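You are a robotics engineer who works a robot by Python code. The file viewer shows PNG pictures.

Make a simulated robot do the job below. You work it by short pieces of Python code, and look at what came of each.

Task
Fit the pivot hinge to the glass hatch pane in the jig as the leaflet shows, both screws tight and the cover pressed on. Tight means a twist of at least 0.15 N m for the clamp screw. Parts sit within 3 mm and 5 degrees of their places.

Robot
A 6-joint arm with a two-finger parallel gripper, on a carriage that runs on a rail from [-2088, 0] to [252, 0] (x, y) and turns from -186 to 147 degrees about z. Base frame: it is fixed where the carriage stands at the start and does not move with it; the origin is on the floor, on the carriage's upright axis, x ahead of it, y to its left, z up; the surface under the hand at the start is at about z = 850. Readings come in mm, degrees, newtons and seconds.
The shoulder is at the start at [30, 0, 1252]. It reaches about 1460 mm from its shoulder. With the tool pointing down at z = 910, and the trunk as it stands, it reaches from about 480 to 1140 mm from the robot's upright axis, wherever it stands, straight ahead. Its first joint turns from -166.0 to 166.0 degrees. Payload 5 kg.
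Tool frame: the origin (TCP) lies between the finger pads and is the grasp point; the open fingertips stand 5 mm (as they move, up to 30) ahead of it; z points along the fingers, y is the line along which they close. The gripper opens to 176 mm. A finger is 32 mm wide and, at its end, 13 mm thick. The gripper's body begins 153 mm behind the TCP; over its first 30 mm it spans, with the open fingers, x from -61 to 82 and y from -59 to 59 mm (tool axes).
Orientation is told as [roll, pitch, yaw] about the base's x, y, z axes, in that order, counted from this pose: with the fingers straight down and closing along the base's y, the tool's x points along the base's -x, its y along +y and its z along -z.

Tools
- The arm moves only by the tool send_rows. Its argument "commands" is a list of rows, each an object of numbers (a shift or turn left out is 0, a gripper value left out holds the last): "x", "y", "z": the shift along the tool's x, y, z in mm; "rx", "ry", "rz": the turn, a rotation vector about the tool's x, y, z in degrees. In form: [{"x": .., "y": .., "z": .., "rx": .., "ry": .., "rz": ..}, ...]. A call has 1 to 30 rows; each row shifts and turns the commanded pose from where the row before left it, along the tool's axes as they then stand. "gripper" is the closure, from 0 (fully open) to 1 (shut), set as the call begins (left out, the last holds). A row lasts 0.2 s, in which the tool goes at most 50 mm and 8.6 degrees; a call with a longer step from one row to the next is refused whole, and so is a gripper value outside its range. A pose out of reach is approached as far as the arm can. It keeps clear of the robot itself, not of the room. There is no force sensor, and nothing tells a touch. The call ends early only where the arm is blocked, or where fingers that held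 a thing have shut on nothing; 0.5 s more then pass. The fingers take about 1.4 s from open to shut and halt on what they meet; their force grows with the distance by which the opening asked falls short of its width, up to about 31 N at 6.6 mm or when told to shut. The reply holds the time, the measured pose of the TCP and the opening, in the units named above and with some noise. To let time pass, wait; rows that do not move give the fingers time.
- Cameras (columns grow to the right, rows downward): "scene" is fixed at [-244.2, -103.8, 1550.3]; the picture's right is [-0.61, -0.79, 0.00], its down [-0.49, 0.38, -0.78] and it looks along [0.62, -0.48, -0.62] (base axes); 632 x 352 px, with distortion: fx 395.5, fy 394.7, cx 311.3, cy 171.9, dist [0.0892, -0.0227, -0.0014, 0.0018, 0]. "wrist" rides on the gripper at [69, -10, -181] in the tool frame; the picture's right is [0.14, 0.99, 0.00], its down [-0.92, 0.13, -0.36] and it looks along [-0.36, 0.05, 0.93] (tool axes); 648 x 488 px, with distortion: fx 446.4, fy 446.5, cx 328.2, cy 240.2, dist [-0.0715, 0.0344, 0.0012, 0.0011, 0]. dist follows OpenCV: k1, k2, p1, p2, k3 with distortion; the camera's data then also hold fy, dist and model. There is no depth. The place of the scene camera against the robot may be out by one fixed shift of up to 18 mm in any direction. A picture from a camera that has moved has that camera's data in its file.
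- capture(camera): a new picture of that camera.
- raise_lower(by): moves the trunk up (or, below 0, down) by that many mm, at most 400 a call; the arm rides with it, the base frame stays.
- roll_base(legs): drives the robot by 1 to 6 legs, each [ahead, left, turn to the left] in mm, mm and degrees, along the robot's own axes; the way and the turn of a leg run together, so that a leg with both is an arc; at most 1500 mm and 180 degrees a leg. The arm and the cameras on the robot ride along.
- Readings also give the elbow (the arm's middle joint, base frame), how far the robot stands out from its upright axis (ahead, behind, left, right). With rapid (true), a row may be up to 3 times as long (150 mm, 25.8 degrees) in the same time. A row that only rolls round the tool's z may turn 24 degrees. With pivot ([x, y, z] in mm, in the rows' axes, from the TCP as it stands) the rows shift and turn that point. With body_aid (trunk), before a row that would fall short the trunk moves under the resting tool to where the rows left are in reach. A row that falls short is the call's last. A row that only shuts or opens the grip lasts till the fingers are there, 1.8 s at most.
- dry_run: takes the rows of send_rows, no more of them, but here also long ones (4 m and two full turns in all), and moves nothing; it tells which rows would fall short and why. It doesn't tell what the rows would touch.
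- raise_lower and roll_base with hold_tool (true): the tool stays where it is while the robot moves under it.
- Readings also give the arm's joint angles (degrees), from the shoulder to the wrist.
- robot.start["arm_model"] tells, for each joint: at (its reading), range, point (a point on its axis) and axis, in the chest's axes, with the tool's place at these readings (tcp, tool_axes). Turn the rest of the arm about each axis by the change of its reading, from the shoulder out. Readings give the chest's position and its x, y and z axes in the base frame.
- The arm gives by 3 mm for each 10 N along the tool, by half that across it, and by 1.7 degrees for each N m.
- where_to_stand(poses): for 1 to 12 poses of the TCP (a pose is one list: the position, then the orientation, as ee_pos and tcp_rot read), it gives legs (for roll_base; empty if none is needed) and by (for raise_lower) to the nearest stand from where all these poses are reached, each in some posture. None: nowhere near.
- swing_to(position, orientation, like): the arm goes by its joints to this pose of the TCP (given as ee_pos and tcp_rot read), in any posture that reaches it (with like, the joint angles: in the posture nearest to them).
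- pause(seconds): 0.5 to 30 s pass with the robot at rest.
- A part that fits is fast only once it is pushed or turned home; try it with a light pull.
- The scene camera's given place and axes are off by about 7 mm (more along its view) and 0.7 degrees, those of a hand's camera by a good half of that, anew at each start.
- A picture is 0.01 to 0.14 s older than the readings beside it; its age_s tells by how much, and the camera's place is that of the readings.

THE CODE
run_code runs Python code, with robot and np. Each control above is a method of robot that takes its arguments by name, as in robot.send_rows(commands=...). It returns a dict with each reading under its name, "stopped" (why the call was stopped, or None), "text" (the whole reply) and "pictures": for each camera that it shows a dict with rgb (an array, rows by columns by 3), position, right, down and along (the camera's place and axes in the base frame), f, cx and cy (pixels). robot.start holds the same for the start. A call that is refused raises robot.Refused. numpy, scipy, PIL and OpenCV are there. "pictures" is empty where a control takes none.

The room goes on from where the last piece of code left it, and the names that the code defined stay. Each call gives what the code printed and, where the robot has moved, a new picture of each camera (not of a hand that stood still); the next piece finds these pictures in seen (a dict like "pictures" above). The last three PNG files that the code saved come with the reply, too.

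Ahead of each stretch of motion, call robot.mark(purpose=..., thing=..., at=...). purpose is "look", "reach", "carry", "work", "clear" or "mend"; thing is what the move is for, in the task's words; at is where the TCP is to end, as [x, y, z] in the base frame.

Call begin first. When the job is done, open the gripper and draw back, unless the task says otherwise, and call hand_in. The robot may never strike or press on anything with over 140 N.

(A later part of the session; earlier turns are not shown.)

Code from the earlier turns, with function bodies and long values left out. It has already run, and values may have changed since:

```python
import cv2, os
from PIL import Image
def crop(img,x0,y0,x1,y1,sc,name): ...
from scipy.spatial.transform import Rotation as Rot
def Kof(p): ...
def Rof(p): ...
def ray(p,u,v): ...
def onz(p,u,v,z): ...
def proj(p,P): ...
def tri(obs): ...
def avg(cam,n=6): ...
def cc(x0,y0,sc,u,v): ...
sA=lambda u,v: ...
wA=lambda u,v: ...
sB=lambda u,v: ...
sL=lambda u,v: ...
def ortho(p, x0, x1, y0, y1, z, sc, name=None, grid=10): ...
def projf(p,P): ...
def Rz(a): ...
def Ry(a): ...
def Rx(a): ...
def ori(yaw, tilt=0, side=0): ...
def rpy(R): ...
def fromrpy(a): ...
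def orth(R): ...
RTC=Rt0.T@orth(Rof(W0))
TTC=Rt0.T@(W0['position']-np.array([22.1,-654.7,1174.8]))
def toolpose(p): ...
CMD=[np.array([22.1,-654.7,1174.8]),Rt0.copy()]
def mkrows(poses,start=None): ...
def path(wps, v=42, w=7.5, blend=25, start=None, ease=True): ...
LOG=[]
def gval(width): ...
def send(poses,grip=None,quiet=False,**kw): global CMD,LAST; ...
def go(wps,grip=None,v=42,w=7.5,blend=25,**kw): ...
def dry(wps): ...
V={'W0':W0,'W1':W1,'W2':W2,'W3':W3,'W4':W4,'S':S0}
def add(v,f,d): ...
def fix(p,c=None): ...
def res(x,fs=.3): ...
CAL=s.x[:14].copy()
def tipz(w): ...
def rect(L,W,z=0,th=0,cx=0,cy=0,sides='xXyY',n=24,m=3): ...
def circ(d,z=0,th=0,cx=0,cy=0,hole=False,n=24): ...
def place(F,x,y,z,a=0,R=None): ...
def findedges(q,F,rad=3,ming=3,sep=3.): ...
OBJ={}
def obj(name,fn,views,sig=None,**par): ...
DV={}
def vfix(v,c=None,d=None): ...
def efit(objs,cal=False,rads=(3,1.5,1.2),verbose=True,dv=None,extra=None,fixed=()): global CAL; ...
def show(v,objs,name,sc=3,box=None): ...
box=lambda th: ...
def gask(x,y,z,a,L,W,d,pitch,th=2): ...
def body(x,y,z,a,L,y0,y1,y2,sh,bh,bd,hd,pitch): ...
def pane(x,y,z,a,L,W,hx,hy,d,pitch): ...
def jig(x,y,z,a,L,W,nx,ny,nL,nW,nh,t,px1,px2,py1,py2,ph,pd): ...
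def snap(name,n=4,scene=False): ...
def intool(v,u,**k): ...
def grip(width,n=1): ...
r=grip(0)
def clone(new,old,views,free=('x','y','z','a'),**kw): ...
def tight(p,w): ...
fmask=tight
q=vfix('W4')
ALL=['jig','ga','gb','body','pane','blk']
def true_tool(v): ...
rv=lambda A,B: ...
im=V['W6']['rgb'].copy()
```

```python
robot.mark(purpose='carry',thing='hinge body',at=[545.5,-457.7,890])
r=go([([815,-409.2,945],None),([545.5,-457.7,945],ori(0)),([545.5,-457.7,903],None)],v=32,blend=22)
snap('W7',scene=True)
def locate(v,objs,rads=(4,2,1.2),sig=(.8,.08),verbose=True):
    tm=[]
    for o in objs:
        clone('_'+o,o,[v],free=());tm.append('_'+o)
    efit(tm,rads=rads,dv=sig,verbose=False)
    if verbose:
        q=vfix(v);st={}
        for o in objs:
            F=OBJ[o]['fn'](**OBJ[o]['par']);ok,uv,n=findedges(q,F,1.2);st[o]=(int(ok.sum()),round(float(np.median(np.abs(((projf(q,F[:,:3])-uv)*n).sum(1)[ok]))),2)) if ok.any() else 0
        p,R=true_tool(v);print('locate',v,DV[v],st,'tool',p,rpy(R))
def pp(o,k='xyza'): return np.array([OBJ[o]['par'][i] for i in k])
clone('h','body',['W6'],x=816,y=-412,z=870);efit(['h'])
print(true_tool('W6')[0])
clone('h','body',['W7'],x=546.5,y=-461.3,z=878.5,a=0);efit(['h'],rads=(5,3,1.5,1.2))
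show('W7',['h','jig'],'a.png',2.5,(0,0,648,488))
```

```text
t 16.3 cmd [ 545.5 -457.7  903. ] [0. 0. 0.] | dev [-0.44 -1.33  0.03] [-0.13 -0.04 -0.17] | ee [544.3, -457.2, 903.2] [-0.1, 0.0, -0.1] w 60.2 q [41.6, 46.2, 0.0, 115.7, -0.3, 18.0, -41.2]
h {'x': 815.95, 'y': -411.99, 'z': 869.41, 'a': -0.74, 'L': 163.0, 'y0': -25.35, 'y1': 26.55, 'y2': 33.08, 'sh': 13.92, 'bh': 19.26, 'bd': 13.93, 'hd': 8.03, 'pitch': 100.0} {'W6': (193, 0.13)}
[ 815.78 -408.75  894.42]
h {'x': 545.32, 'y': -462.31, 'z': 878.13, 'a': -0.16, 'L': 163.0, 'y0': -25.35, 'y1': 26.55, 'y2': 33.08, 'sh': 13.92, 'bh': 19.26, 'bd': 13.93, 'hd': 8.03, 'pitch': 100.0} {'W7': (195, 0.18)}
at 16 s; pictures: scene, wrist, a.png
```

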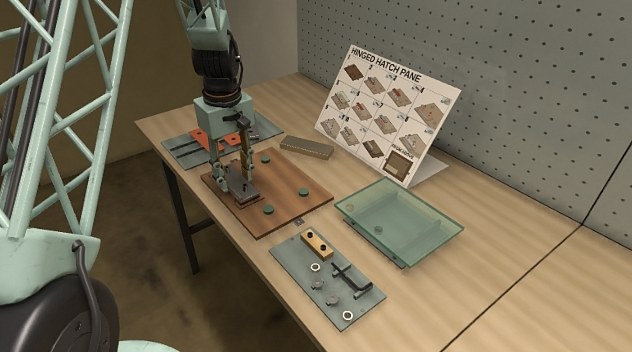

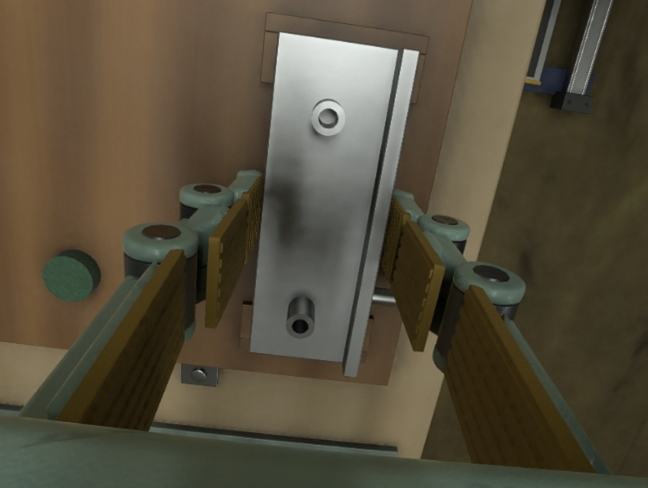

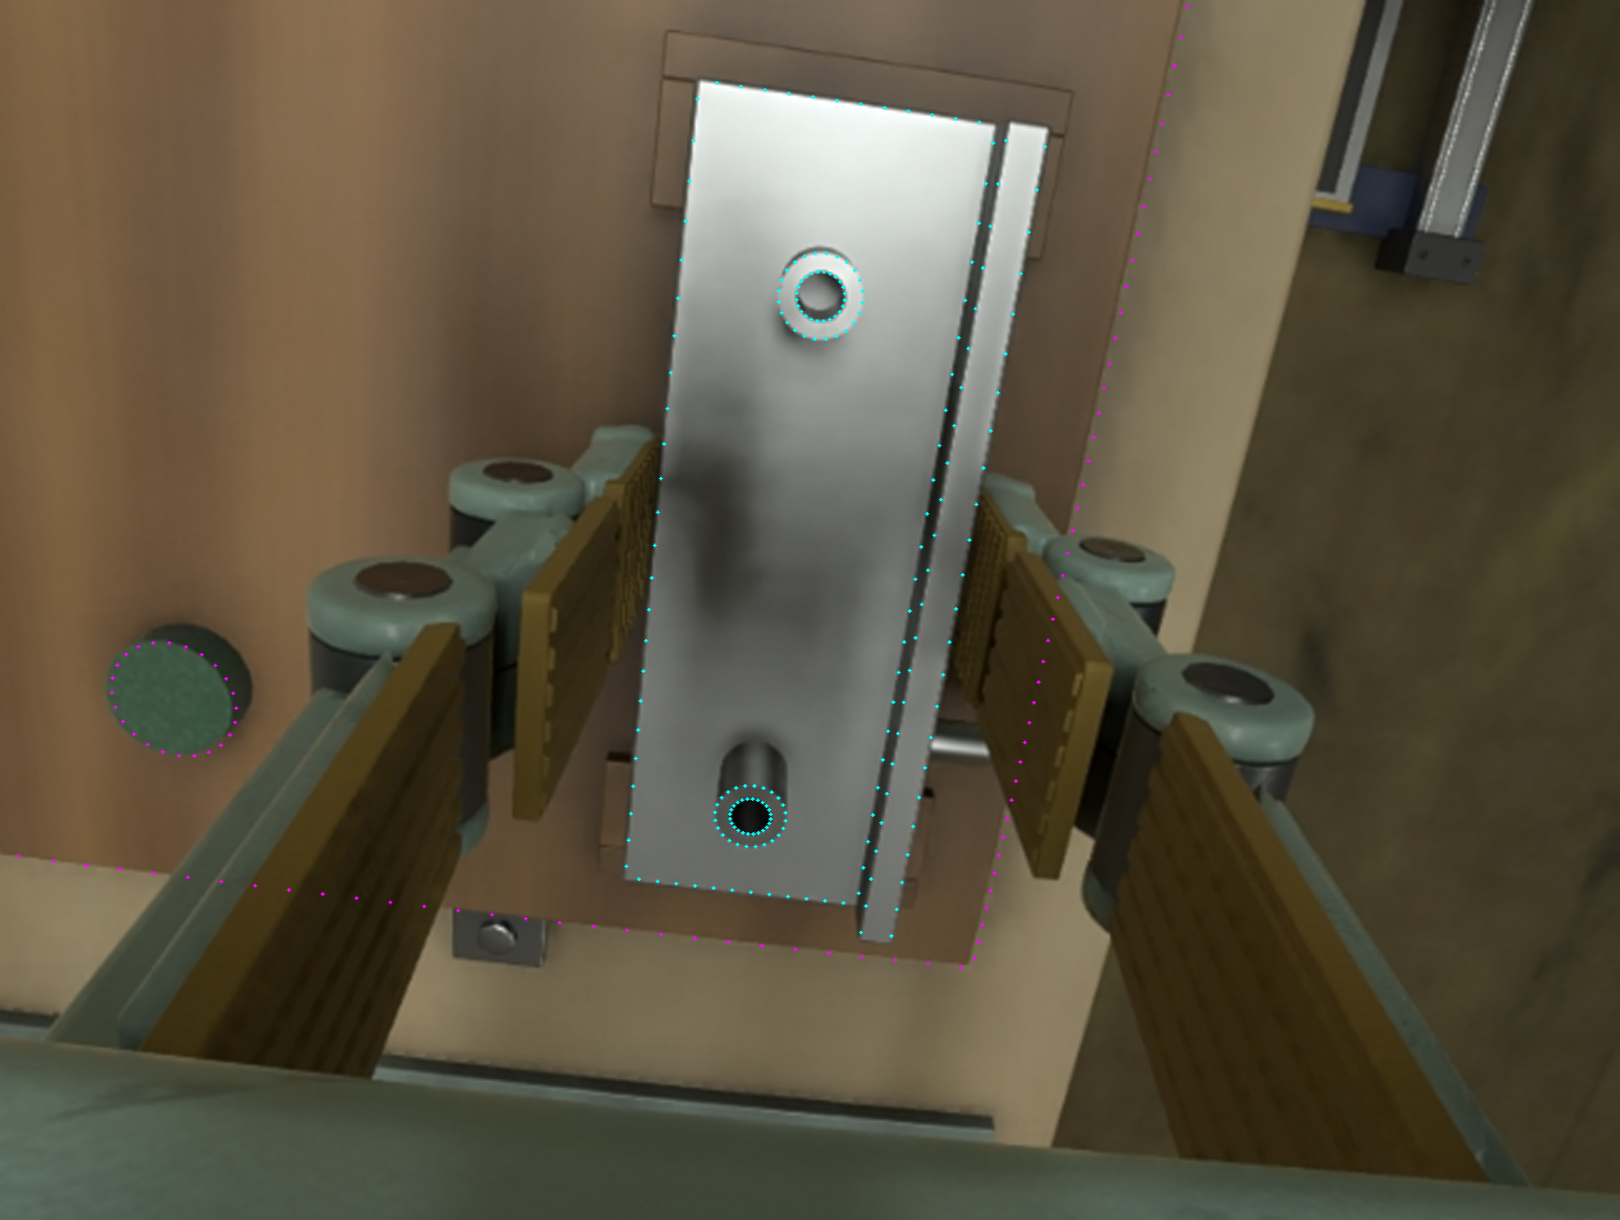

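```python
locate('W7',['jig']);efit(['h'])
q=vfix('W7')
for uv in [(667,31),(1073,92),(652,205),(1042,257)]: print(onz(q,*cc(0,0,2.5,*uv),863))
J=pp('jig');tgt=J[:2]+[45,65];d=tgt-pp('h')[:2];print(tgt,d)
assert np.abs(d).max()<3
r=go([([CMD[0][0]+d[0],CMD[0][1]+d[1],890.5],ori(0.1))],v=6)
snap('W8');locate('W8',['jig']);clone('h','body',['W8'],x=546.5,y=-461.3,z=866,a=0);efit(['h'])
print('in hand',pp('h')[:3]-true_tool('W8')[0])
```

```text
locate W7 [ 0.27  0.65 -0.13  0.09 -0.06 -0.01] {'jig': (49, 0.13)} tool [ 545.52 -458.1   902.98] [-0.04 -0.09 -0.18]
h {'x': 545.79, 'y': -461.36, 'z': 878.09, 'a': -0.17, 'L': 163.0, 'y0': -25.35, 'y1': 26.55, 'y2': 33.08, 'sh': 13.92, 'bh': 19.26, 'bd': 13.93, 'hd': 8.03, 'pitch': 100.0} {'W7': (195, 0.16)}
[ 455.73 -494.65  863.  ]
[ 455.76 -419.17  863.  ]
[ 486.41 -494.61  863.  ]
[ 485.81 -419.03  863.  ]
[ 546.45 -461.33] [0.66 0.03]
t 17.3 cmd [ 546.16 -457.67  890.5 ] [0.  0.  0.1] | dev [1.81 0.47 1.12] [ 0.17 -0.07 -0.28] | ee [545.6, -457.2, 892.0] [0.0, 0.0, 0.0] w 60.2 q [41.6, 47.2, 0.0, 115.6, 0.0, 17.2, -41.5]
locate W8 [-1.46 -0.44 -0.13  0.02  0.    0.02] {'jig': (51, 0.1)} tool [ 546.51 -457.54  891.5 ] [ 0.19 -0.07 -0.16]
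h {'x': 546.75, 'y': -460.75, 'z': 866.64, 'a': -0.15, 'L': 163.0, 'y0': -25.35, 'y1': 26.55, 'y2': 33.08, 'sh': 13.92, 'bh': 19.26, 'bd': 13.93, 'hd': 8.03, 'pitch': 100.0} {'W8': (194, 0.13)}
in hand [  0.25  -3.21 -24.85]
at 17 s; pictures: scene, wrist
```

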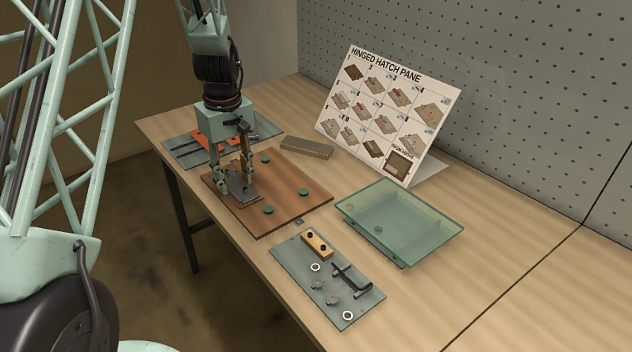

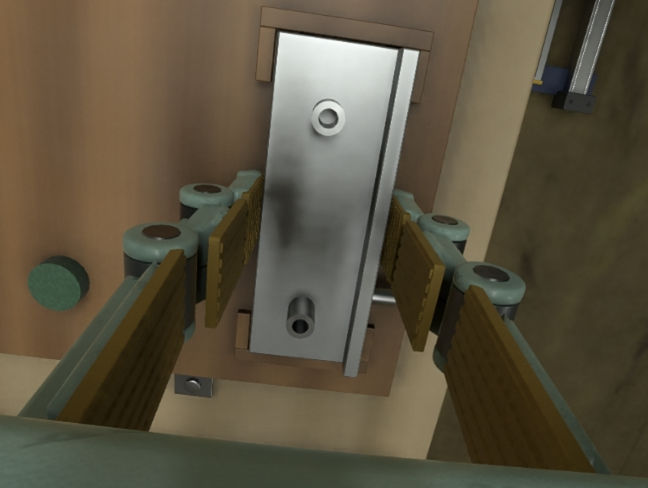

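```python
KN=[('W4',175.7,(49,465),(1538,657)),('W5',83.7,(437,464),(1188,562)),('W6',60.2,(517,472),(1112,550)),('W5',83.7,(291,570),(1329,699)),('W6',60.2,(403,579),(1227,683))]
for x in(17,18,19,20):
    print(x)
    for v,w,a,b in KN:
        A=intool(v,cc(0,0,2.5,*a),x=x);B=intool(v,cc(0,0,2.5,*b),x=x);print('  ',w,A,B,round((B[1]-A[1]-w)/2,2))
ims=[cv2.resize(V[v]['rgb'][y:y+130,x:x+90],None,fx=8,fy=8,interpolation=cv2.INTER_CUBIC) for v,x,y in(('SW5',125,40),('SW7',190,85))]
Image.fromarray(np.hstack(ims)).save('a.png')
Image.fromarray(np.hstack([cv2.resize(V['W5']['rgb'][150:350,130:260],None,fx=6,fy=6,interpolation=cv2.INTER_CUBIC),cv2.resize(V['W5']['rgb'][170:370,385:515],None,fx=6,fy=6,interpolation=cv2.INTER_CUBIC)])).point(lambda v:min(255,v*1.7)).save('b.png')
```

```text
17
   175.7 [  17.   -108.18  -34.08] [ 17.   110.23 -33.78] 21.35
   83.7 [ 17.   -61.03  -9.23] [17.   63.23 -8.67] 20.28
   60.2 [ 17.   -48.4   -7.95] [17.   50.36 -7.67] 19.28
   83.7 [ 17.   -62.03 -61.11] [ 17.    64.57 -60.56] 21.45
   60.2 [ 17.   -49.29 -59.51] [ 17.    51.65 -59.52] 20.37
18
   175.7 [  18.   -106.19  -37.03] [ 18.   107.91 -36.74] 19.2
   83.7 [ 18.   -59.97 -12.67] [ 18.    61.84 -12.12] 19.06
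   60.2 [ 18.   -47.59 -11.41] [ 18.    49.22 -11.14] 18.3
   83.7 [ 18.   -60.95 -63.52] [ 18.    63.15 -62.99] 20.2
   60.2 [ 18.   -48.46 -61.96] [ 18.    50.49 -61.97] 19.37
19
   175.7 [  19.   -104.2   -39.98] [ 19.   105.59 -39.69] 17.04
   83.7 [ 19.   -58.91 -16.11] [ 19.    60.45 -15.57] 17.83
   60.2 [ 19.   -46.77 -14.88] [ 19.    48.08 -14.61] 17.33
   83.7 [ 19.   -59.87 -65.94] [ 19.    61.74 -65.41] 18.95
   60.2 [ 19.   -47.62 -64.4 ] [ 19.    49.33 -64.42] 18.38
20
   175.7 [  20.   -102.2   -42.93] [ 20.   103.27 -42.65] 14.89
   83.7 [ 20.   -57.85 -19.55] [ 20.    59.06 -19.02] 16.6
   60.2 [ 20.   -45.96 -18.35] [ 20.    46.95 -18.08] 16.36
   83.7 [ 20.   -58.79 -68.36] [ 20.    60.32 -67.84] 17.7
   60.2 [ 20.   -46.79 -66.85] [ 20.    48.17 -66.87] 17.38
at 17 s; pictures: a.png, b.png
```

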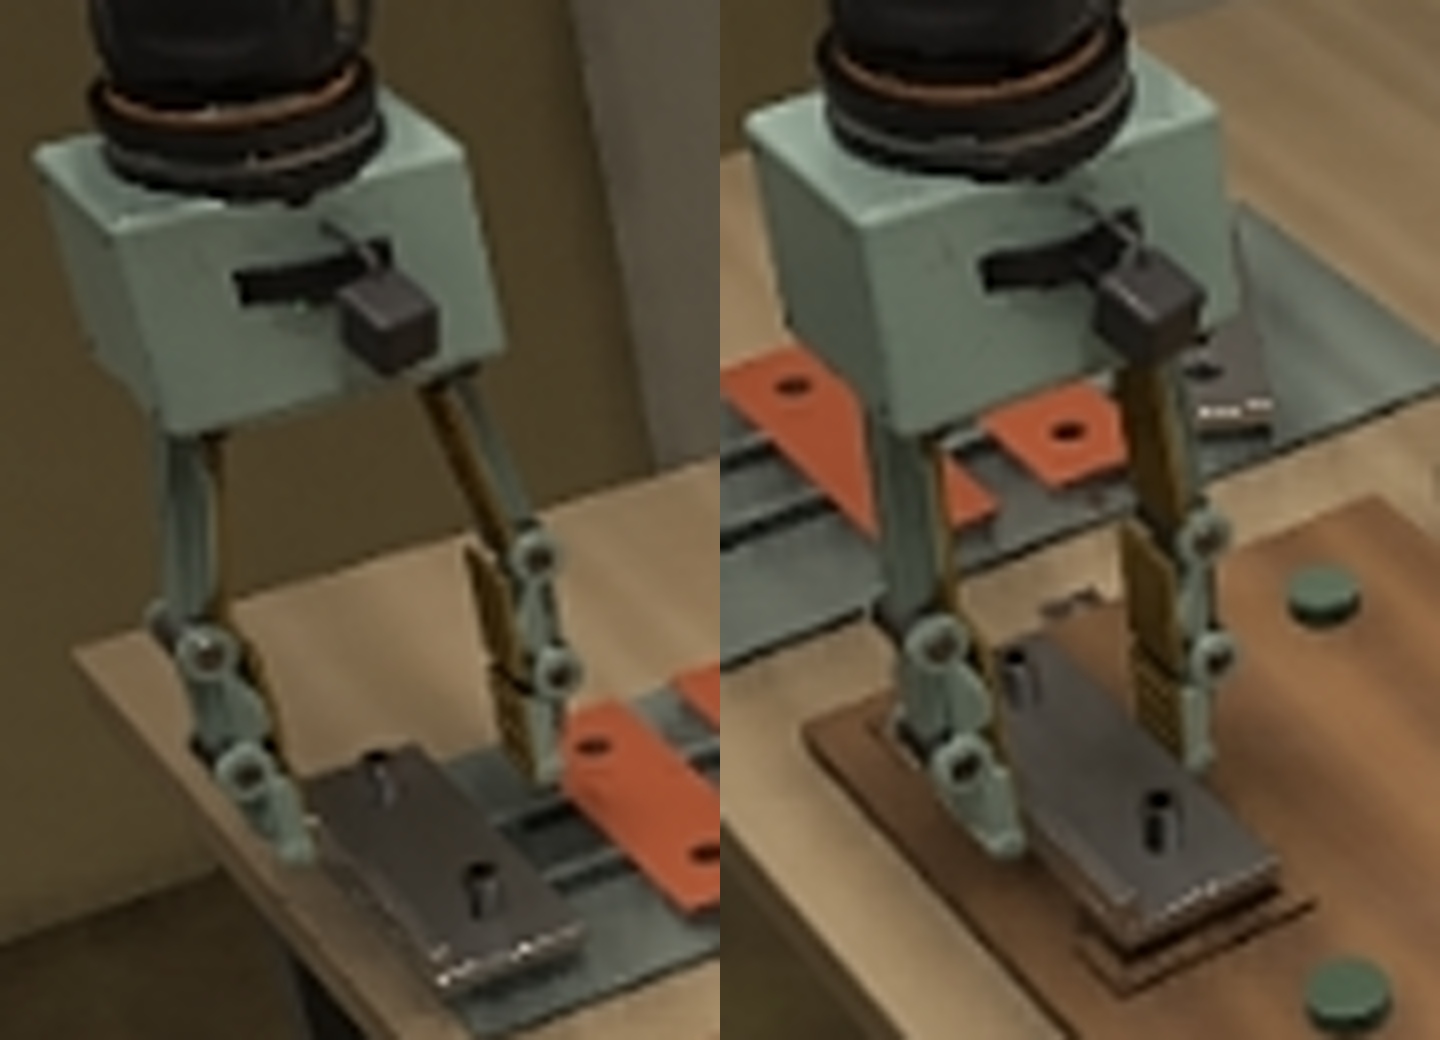

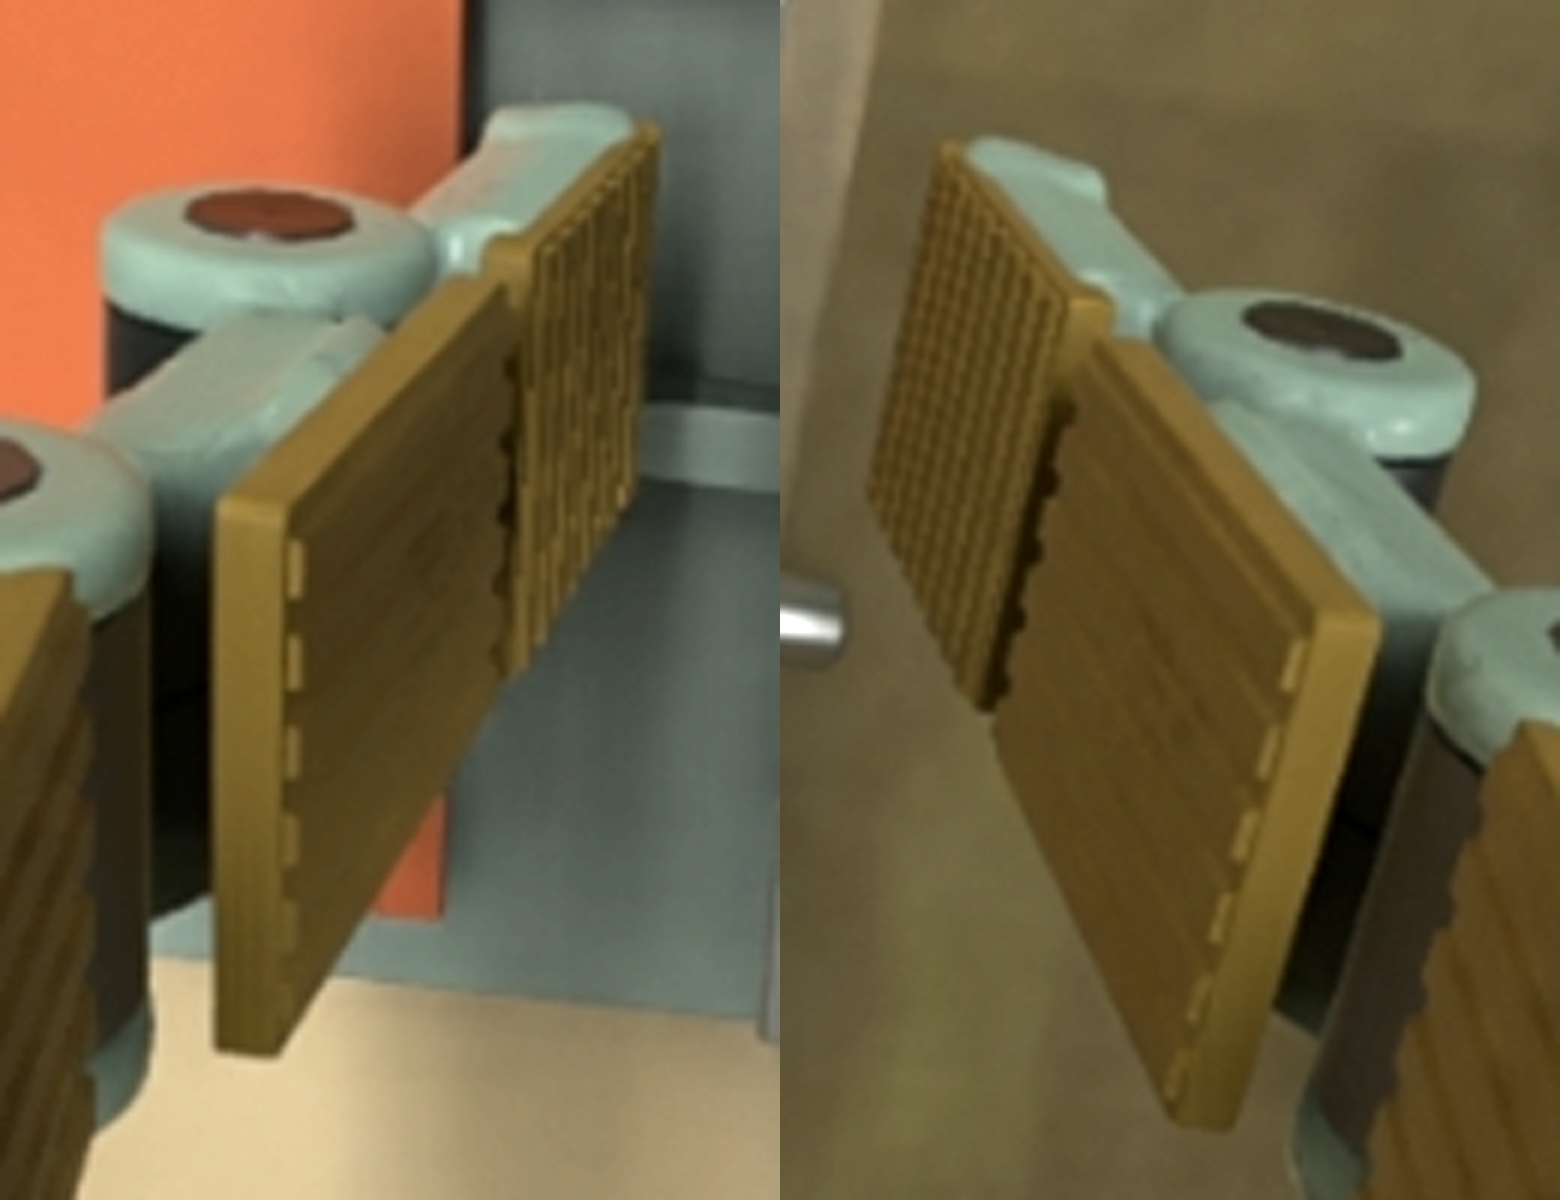

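```python
def tipz(w): 
    d=(w-56)/2; return 30.3-(83-np.sqrt(83**2-d*d))
robot.mark(purpose='clear',thing='hinge body',at=[546,-458,935])
r=grip(74);snap('W9',scene=True)
robot.mark(purpose='reach',thing='gasket',at=[810,-498.6,872])
r=go([([546.2,-457.7,945],None),([810,-498.6,935],ori(-89.65)),([810,-498.6,895],None)],grip=0.0,blend=22)
snap('W10',scene=True)
def fingers(c,ps):
    e=[]
    def it(v,u,i,val):
        q=fix(V[v],c);d=q['tR'].T@ray(q,*cc(0,0,2.5,*u));o=q['tR'].T@(q['position']-q['tp']);return o+d*(val-o[i])/d[i]
    for v,w,a,b in KN[:2]+KN[3:4]:
        A=it(v,a,0,18.07);B=it(v,b,0,18.07);e+=[(A[1]+B[1])/2/.15,(A[2]-B[2])/.8]
    P=np.array([it('W4',u,2,5) for u in[(313,422),(317,592),(1299,553),(1253,706)]]);e+=[P[:,0].mean()/.4,(np.abs(P[:,1]).mean()-88.3)/.6]
    return np.array(e)
def blend(v,l):
    # mean of the camera's pose reading and the TCP reading
    p=V[v]
    if p.get('blended'): return
    tp,tR=toolpose(p);tp2=(tp+np.array(l[4]))/2;tR2=Rot.from_rotvec(.3*rv(fromrpy(l[5]),tR),degrees=True).as_matrix()@tR
    old=vfix(v);p['position']=tp2+tR2@TTC;p['right'],p['down'],p['along']=(tR2@RTC).T;p['blended']=True
    if v in DV:
        new=fix(p);DV[v]=np.r_[old['position']-new['position'],rv(Rof(old),Rof(new))]
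for v,i in zip(['W1','W2','W3','W4','W5','W6','W7','W8','W9','W10'],[0,1,2,3,4,6,7,8,9,10]): blend(v,LOG[i])
def snap(name,n=4,scene=False):
    p=avg('wrist',n);p['mask']=fmask(p,LAST['grip_width']);p['w']=LAST['grip_width'];V[name]=p;DV.pop(name,None);blend(name,LOG[-1]);p['log']=LOG[-1]
    if scene: V['S'+name]=avg('scene',n)
    return p
OBJ['jig']['views']+=['W7','W8','W9'];OBJ['ga']['views'].append('W10');OBJ['gb']['views'].append('W10')
clone('B','body',['W9'],free=list(OBJ['body']['par']),x=546.7,y=-460.8,z=866.6,a=-.15);OBJ['B']['sig']['pitch']=0
locate('W10',['ga','gb']);locate('W9',['jig'])
efit(ALL+['B'],cal=True,rads=(2,1.2,1),dv=(.4,.06),extra=fingers)
show('W10',['ga','gb'],'a.png',2.5,(0,0,648,488))
```

```text
t 18.1 cmd [ 546.16 -457.67  890.5 ] [0.  0.  0.1] | dev [ 1.09  0.09 -0.07] [ 0.03 -0.1  -0.31] | ee [545.6, -457.6, 890.8] [0.0, 0.0, 0.0] w 74.4 q [41.6, 47.3, 0.0, 115.6, 0.0, 17.2, -41.5]
t 22.1 cmd [ 810.  -498.6  895. ] [  0.     0.   -89.65] | dev [ 1.44 -1.36 -0.43] [ 0.04 -0.06 -0.14] | ee [810.8, -499.6, 896.0] [-0.1, 0.1, -89.7] w 175.3 q [32.6, 59.0, 0.0, 79.2, 0.2, 41.8, 57.0]
locate W10 [-2.07  0.    0.37 -0.03 -0.06 -0.05] {'ga': (74, 0.11), 'gb': (73, 0.18)} tool [ 809.17 -499.87  895.69] [  0.07   0.03 -89.81]
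locate W9 [ 0.06 -0.03  0.1   0.03 -0.04 -0.  ] {'jig': (51, 0.11)} tool [ 546.6  -457.51  890.76] [ 0.05 -0.1  -0.15]
CAL [ -2.31   1.35  -4.74  -0.6    0.3   -0.03 -14.85   6.4   22.84  -0.7   -0.41   0.03   0.     0.  ] 
 sd [0.27 0.17 0.73 0.04 0.04 0.03 0.67 1.31 1.91 0.09 0.05 0.05] cost 154.8
W0 [0.216, 0.09, -0.178, 0.043, -0.061, 0.013]
W1 [0.492, 0.073, -0.005, -0.036, 0.027, 0.025]
W10 [-0.467, 0.12, 0.269, 0.006, -0.008, -0.035]
W2 [0.034, 0.056, -0.053, 0.014, -0.016, -0.01]
W3 [0.246, 0.216, -0.024, -0.018, 0.035, 0.017]
W4 [0.253, 0.369, -0.31, 0.036, 0.009, 0.002]
W5 [-0.107, -0.297, 0.057, -0.003, 0.025, -0.021]
W6 [-0.167, -0.439, 0.182, -0.035, 0.024, 0.043]
W7 [0.271, -0.002, -0.043, 0.018, -0.029, -0.011]
W8 [-0.541, -0.231, -0.116, -0.017, 0.044, -0.008]
W9 [-0.22, 0.04, 0.205, 0.012, 0.006, -0.003]
jig {'x': 501.98, 'y': -527.03, 'z': 860.54, 'a': 0.01, 'L': 309.94, 'W': 250.18, 'nx': 45.0, 'ny': 69.0, 'nL': 166.0, 'nW': 62.0, 'nh': 4.5, 't': 7.0, 'px1': -95.0, 'px2': 100.0, 'py1': 50.0, 'py2': -65.0, 'ph': 10.6, 'pd': 27.78} {'W0': (110, 0.09), 'W1': (132, 0.09), 'W3': (182, 0.08), 'S': (143, 0.05), 'W7': (49, 0.13), 'W8': (51, 0.08), 'W9': (51, 0.12)}
ga {'x': 810.81, 'y': -498.92, 'z': 866.79, 'a': 0.39, 'L': 161.98, 'W': 49.79, 'd': 15.25, 'pitch': 100.06} {'W3': (84, 0.1), 'W4': (102, 0.08), 'S': (91, 0.13), 'W5': (41, 0.08), 'W6': (29, 0.08), 'W10': (74, 0.08)}
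gb {'x': 812.09, 'y': -571.97, 'z': 866.99, 'a': 0.02, 'L': 161.77, 'W': 49.94, 'd': 15.12, 'pitch': 99.99} {'W3': (25, 0.11), 'W4': (56, 0.08), 'S': (92, 0.12), 'W5': (15, 0.07), 'W6': (13, 0.04), 'W10': (73, 0.08)}
body {'x': 816.59, 'y': -412.35, 'z': 871.76, 'a': -0.65, 'L': 162.98, 'y0': -25.32, 'y1': 26.57, 'y2': 33.09, 'sh': 13.85, 'bh': 19.22, 'bd': 13.94, 'hd': 8.03, 'pitch': 100.01} {'W3': (28, 0.22), 'W4': (179, 0.11), 'W5': (202, 0.11)}
pane {'x': 172.18, 'y': -701.92, 'z': 894.39, 'a': 0.05, 'L': 249.86, 'W': 190.1, 'hx': 93.07, 'hy': 70.05, 'd': 20.84, 'pitch': 99.97} {'W0': (124, 0.08), 'W1': (88, 0.06), 'W2': (34, 0.06), 'S': (85, 0.06)}
blk {'x': 236.9, 'y': -502.22, 'z': 872.72, 'a': 0.04, 'L': 89.65, 'W': 29.74} {'W0': (120, 0.07), 'W1': (62, 0.08), 'S': (120, 0.04)}
B {'x': 547.27, 'y': -461.61, 'z': 868.53, 'a': -0.15, 'L': 162.91, 'y0': -25.31, 'y1': 26.42, 'y2': 32.82, 'sh': 14.97, 'bh': 18.45, 'bd': 13.98, 'hd': 8.02, 'pitch': 100.0} {'W9': (206, 0.09)}
at 22 s; pictures: scene, wrist, a.png
```

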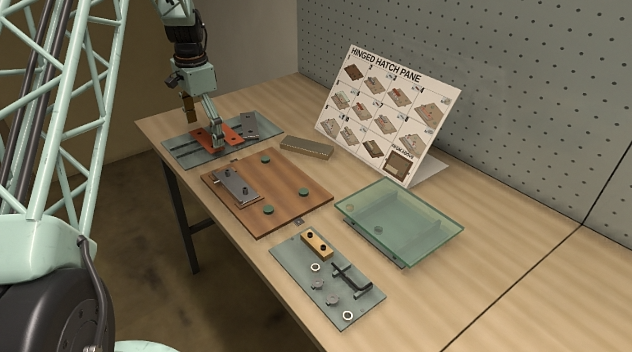

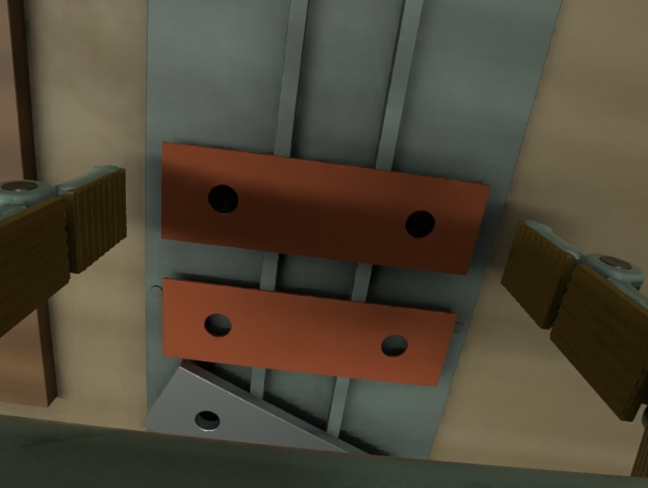

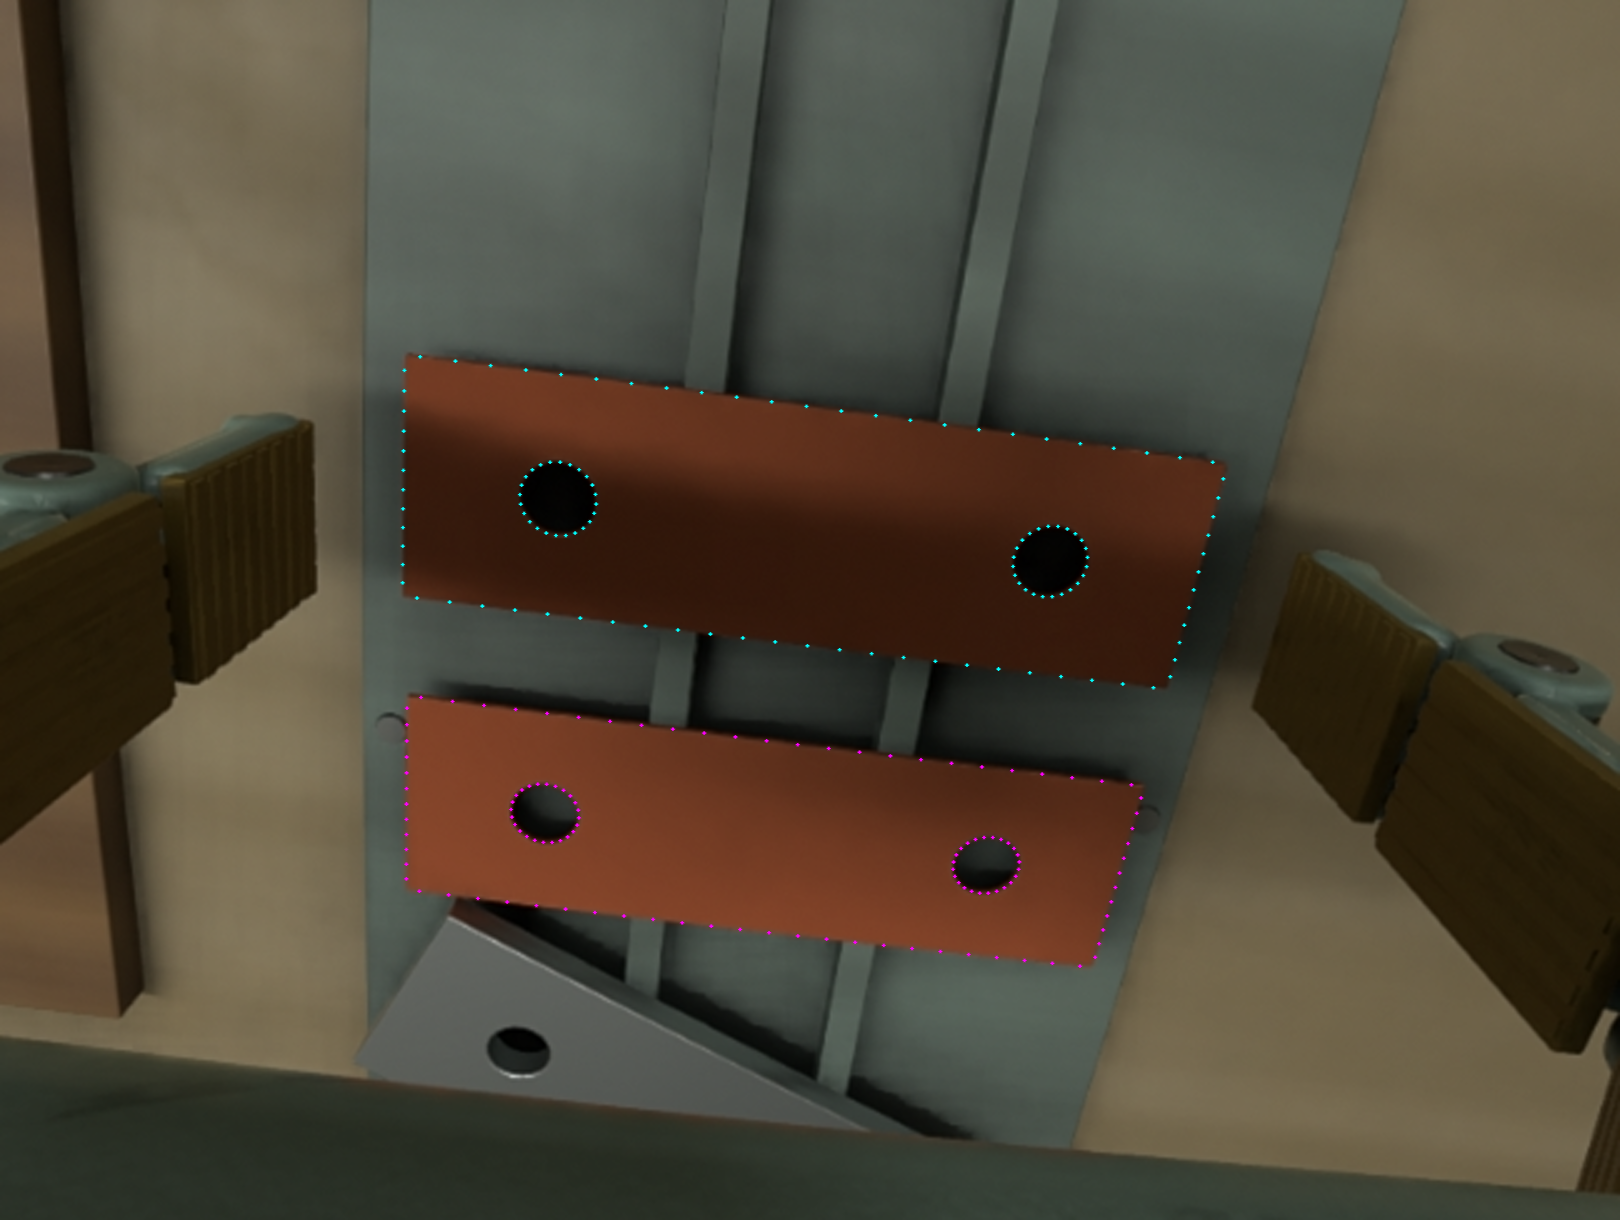

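```python
print(fingers(CAL,None))
print([intool('W4',cc(0,0,2.5,*u),z=5) for u in[(313,422),(317,592),(1299,553),(1253,706)]])
p,R=true_tool('W10');print(p,rpy(R))
g=pp('ga');d=g[:2]-p[:2]
r=go([([CMD[0][0]+d[0],CMD[0][1]+d[1],872.5],None)],v=14)
r=grip(0)
snap('W11');locate('W11',['gb']);clone('h','ga',['W11']);efit(['h'])
show('W11',['h','gb'],'a.png',2.5,(0,0,648,488))
```

```text
[-0.41 -0.11 -0.04 -0.57  0.32 -0.47  0.86  0.8 ]
[array([ 16.15, -88.69,   5.  ]), array([-15.72, -88.54,   5.  ]), array([16.13, 88.88,  5.  ]), array([-15.18,  89.  ,   5.  ])]
[ 810.64 -499.65  895.55] [  0.02   0.06 -89.8 ]
t 22.8 cmd [ 810.17 -497.88  872.5 ] [  0.     0.   -89.65] | dev [ 0.28 -2.94 -1.03] [ 0.03  0.04 -0.21] | ee [809.6, -497.9, 870.8] [-0.2, 0.2, -89.7] w 175.3 q [32.6, 60.5, 0.0, 79.1, 0.2, 40.6, 56.9]
t 24.0 cmd [ 810.17 -497.88  872.5 ] [  0.     0.   -89.65] | dev [-0.01 -2.91 -0.58] [ 0.09 -0.11 -0.09] | ee [810.6, -498.8, 872.9] [0.0, 0.1, -89.7] w 161.6 q [32.7, 60.4, 0.0, 79.2, 0.2, 40.4, 56.9]
locate W11 [-0.4   0.28  0.17  0.   -0.02 -0.04] {'gb': (73, 0.07)} tool [ 810.   -499.51  872.58] [  0.1    0.1  -89.77]
h {'x': 809.85, 'y': -498.88, 'z': 867.04, 'a': 0.56, 'L': 161.98, 'W': 49.79, 'd': 15.25, 'pitch': 100.06} {'W11': (54, 0.12)}
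at 24 s; pictures: scene, wrist, a.png
```

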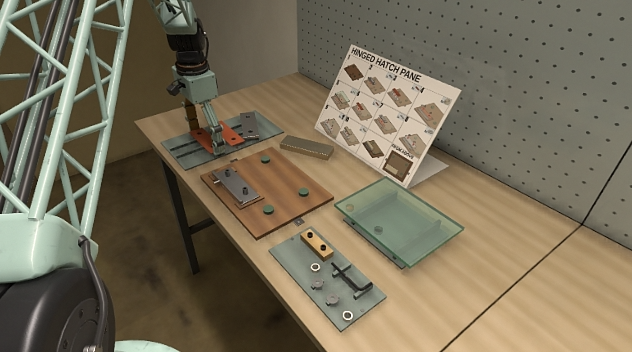

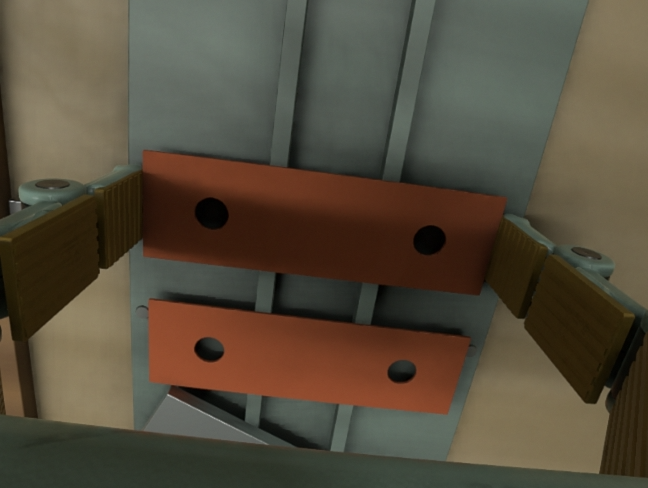

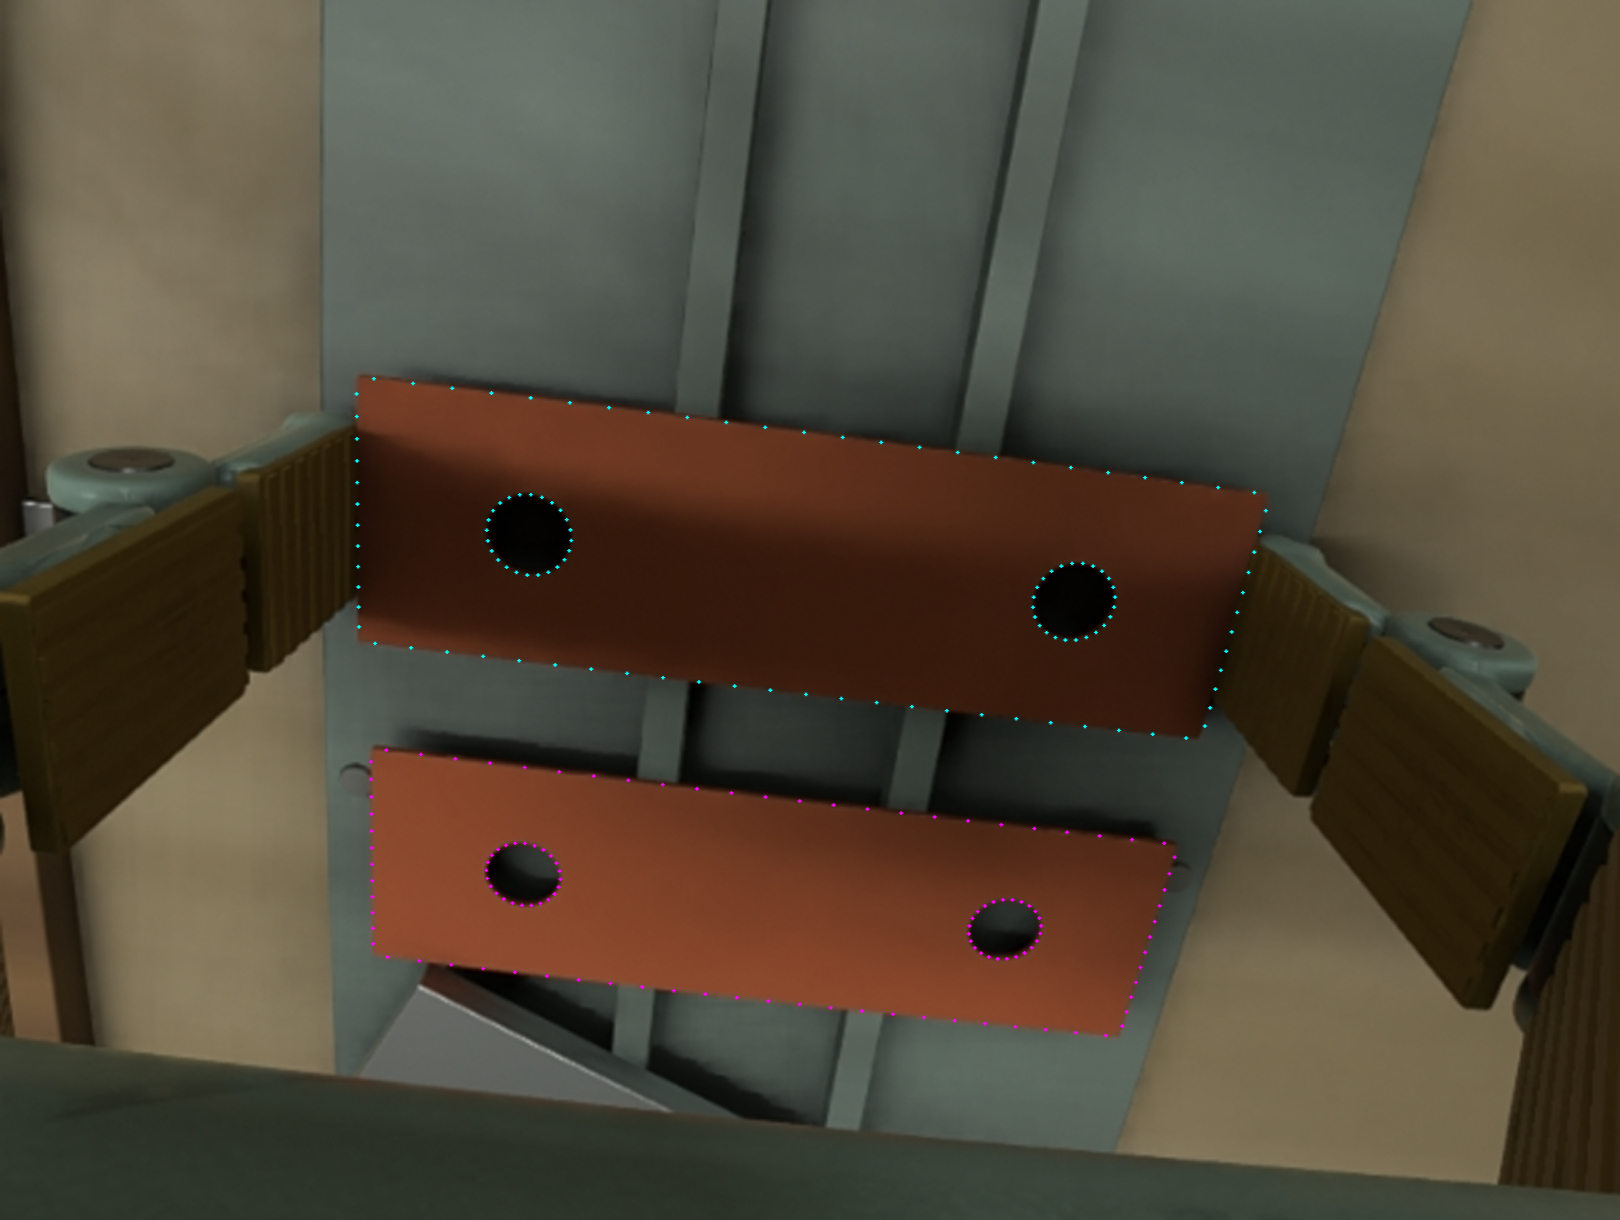

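```python
robot.mark(purpose='carry',thing='gasket',at=[547.4,-462.2,880])
r=go([([810.2,-498,930],None),([547.4,-462.2,930],ori(-90.4)),([547.4,-462.2,898.5],None)],v=36,blend=20)
snap('W12',scene=True)
def maskbox(v,F,grow=3):
    q=vfix(v);m=np.zeros(q['rgb'].shape[:2],np.uint8);P=np.vstack([F[:,:3],F[:,:3]-np.outer(F[:,6],[0,0,1])])
    cv2.fillConvexPoly(m,cv2.convexHull(projf(q,P).round().astype(np.int32)),1);return cv2.dilate(m,np.ones((2*grow+1,)*2,np.uint8))
def FF(o): return OBJ[o]['fn'](**OBJ[o]['par'])
def held(v,model,off,a,refs,free=('x','y','z','a')):
    p,R=true_tool(v);clone('h',model,[v],free=free,x=p[0]+off[0],y=p[1]+off[1],z=p[2]+off[2],a=a);efit(['h'],verbose=False)
    m=V[v]['mask'];V[v]['mask']=m|maskbox(v,FF('h'),4);locate(v,refs);V[v]['mask']=m
    p2,R=true_tool(v)
    for k,d in zip('xyz',p2-p): OBJ['h']['par'][k]+=d
    efit(['h'],rads=(2,1.2));print('in hand',pp('h')[:3]-p2)
held('W12','ga',(0,.6,-5.5),-.1,['jig','B'])
print(pp('B')-pp('h'))
show('W12',['h','jig','B'],'a.png',2.5,(0,0,648,488))
Image.fromarray(np.hstack([cv2.resize(V['W12']['rgb'][y-30:y+30,x-30:x+30],None,fx=12,fy=12,interpolation=cv2.INTER_CUBIC) for x,y in((211,213),(429,240))])).point(lambda v:min(255,v*2)).save('b.png')
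```

```text
t 26.9 cmd [ 547.4 -462.2  898.5] [  0.    0.  -90.4] | dev [ 0.73 -0.46  0.25] [-0.19 -0.04  0.16] | ee [547.8, -460.5, 898.2] [0.0, -0.1, -90.3] w 161.6 q [41.8, 46.8, 0.0, 115.1, -0.1, 18.2, 48.6]
locate W12 [-0.88 -1.02 -0.25  0.06  0.03 -0.02] {'jig': (65, 0.1), 'B': (38, 0.31)} tool [ 546.95 -462.43  898.16] [ -0.01  -0.11 -90.28]
h {'x': 546.71, 'y': -461.82, 'z': 892.72, 'a': 0.13, 'L': 161.98, 'W': 49.79, 'd': 15.25, 'pitch': 100.06} {'W12': (54, 0.11)}
in hand [-0.25  0.61 -5.44]
[  0.57   0.21 -24.19  -0.28]
at 27 s; pictures: scene, wrist, a.png, b.png
```

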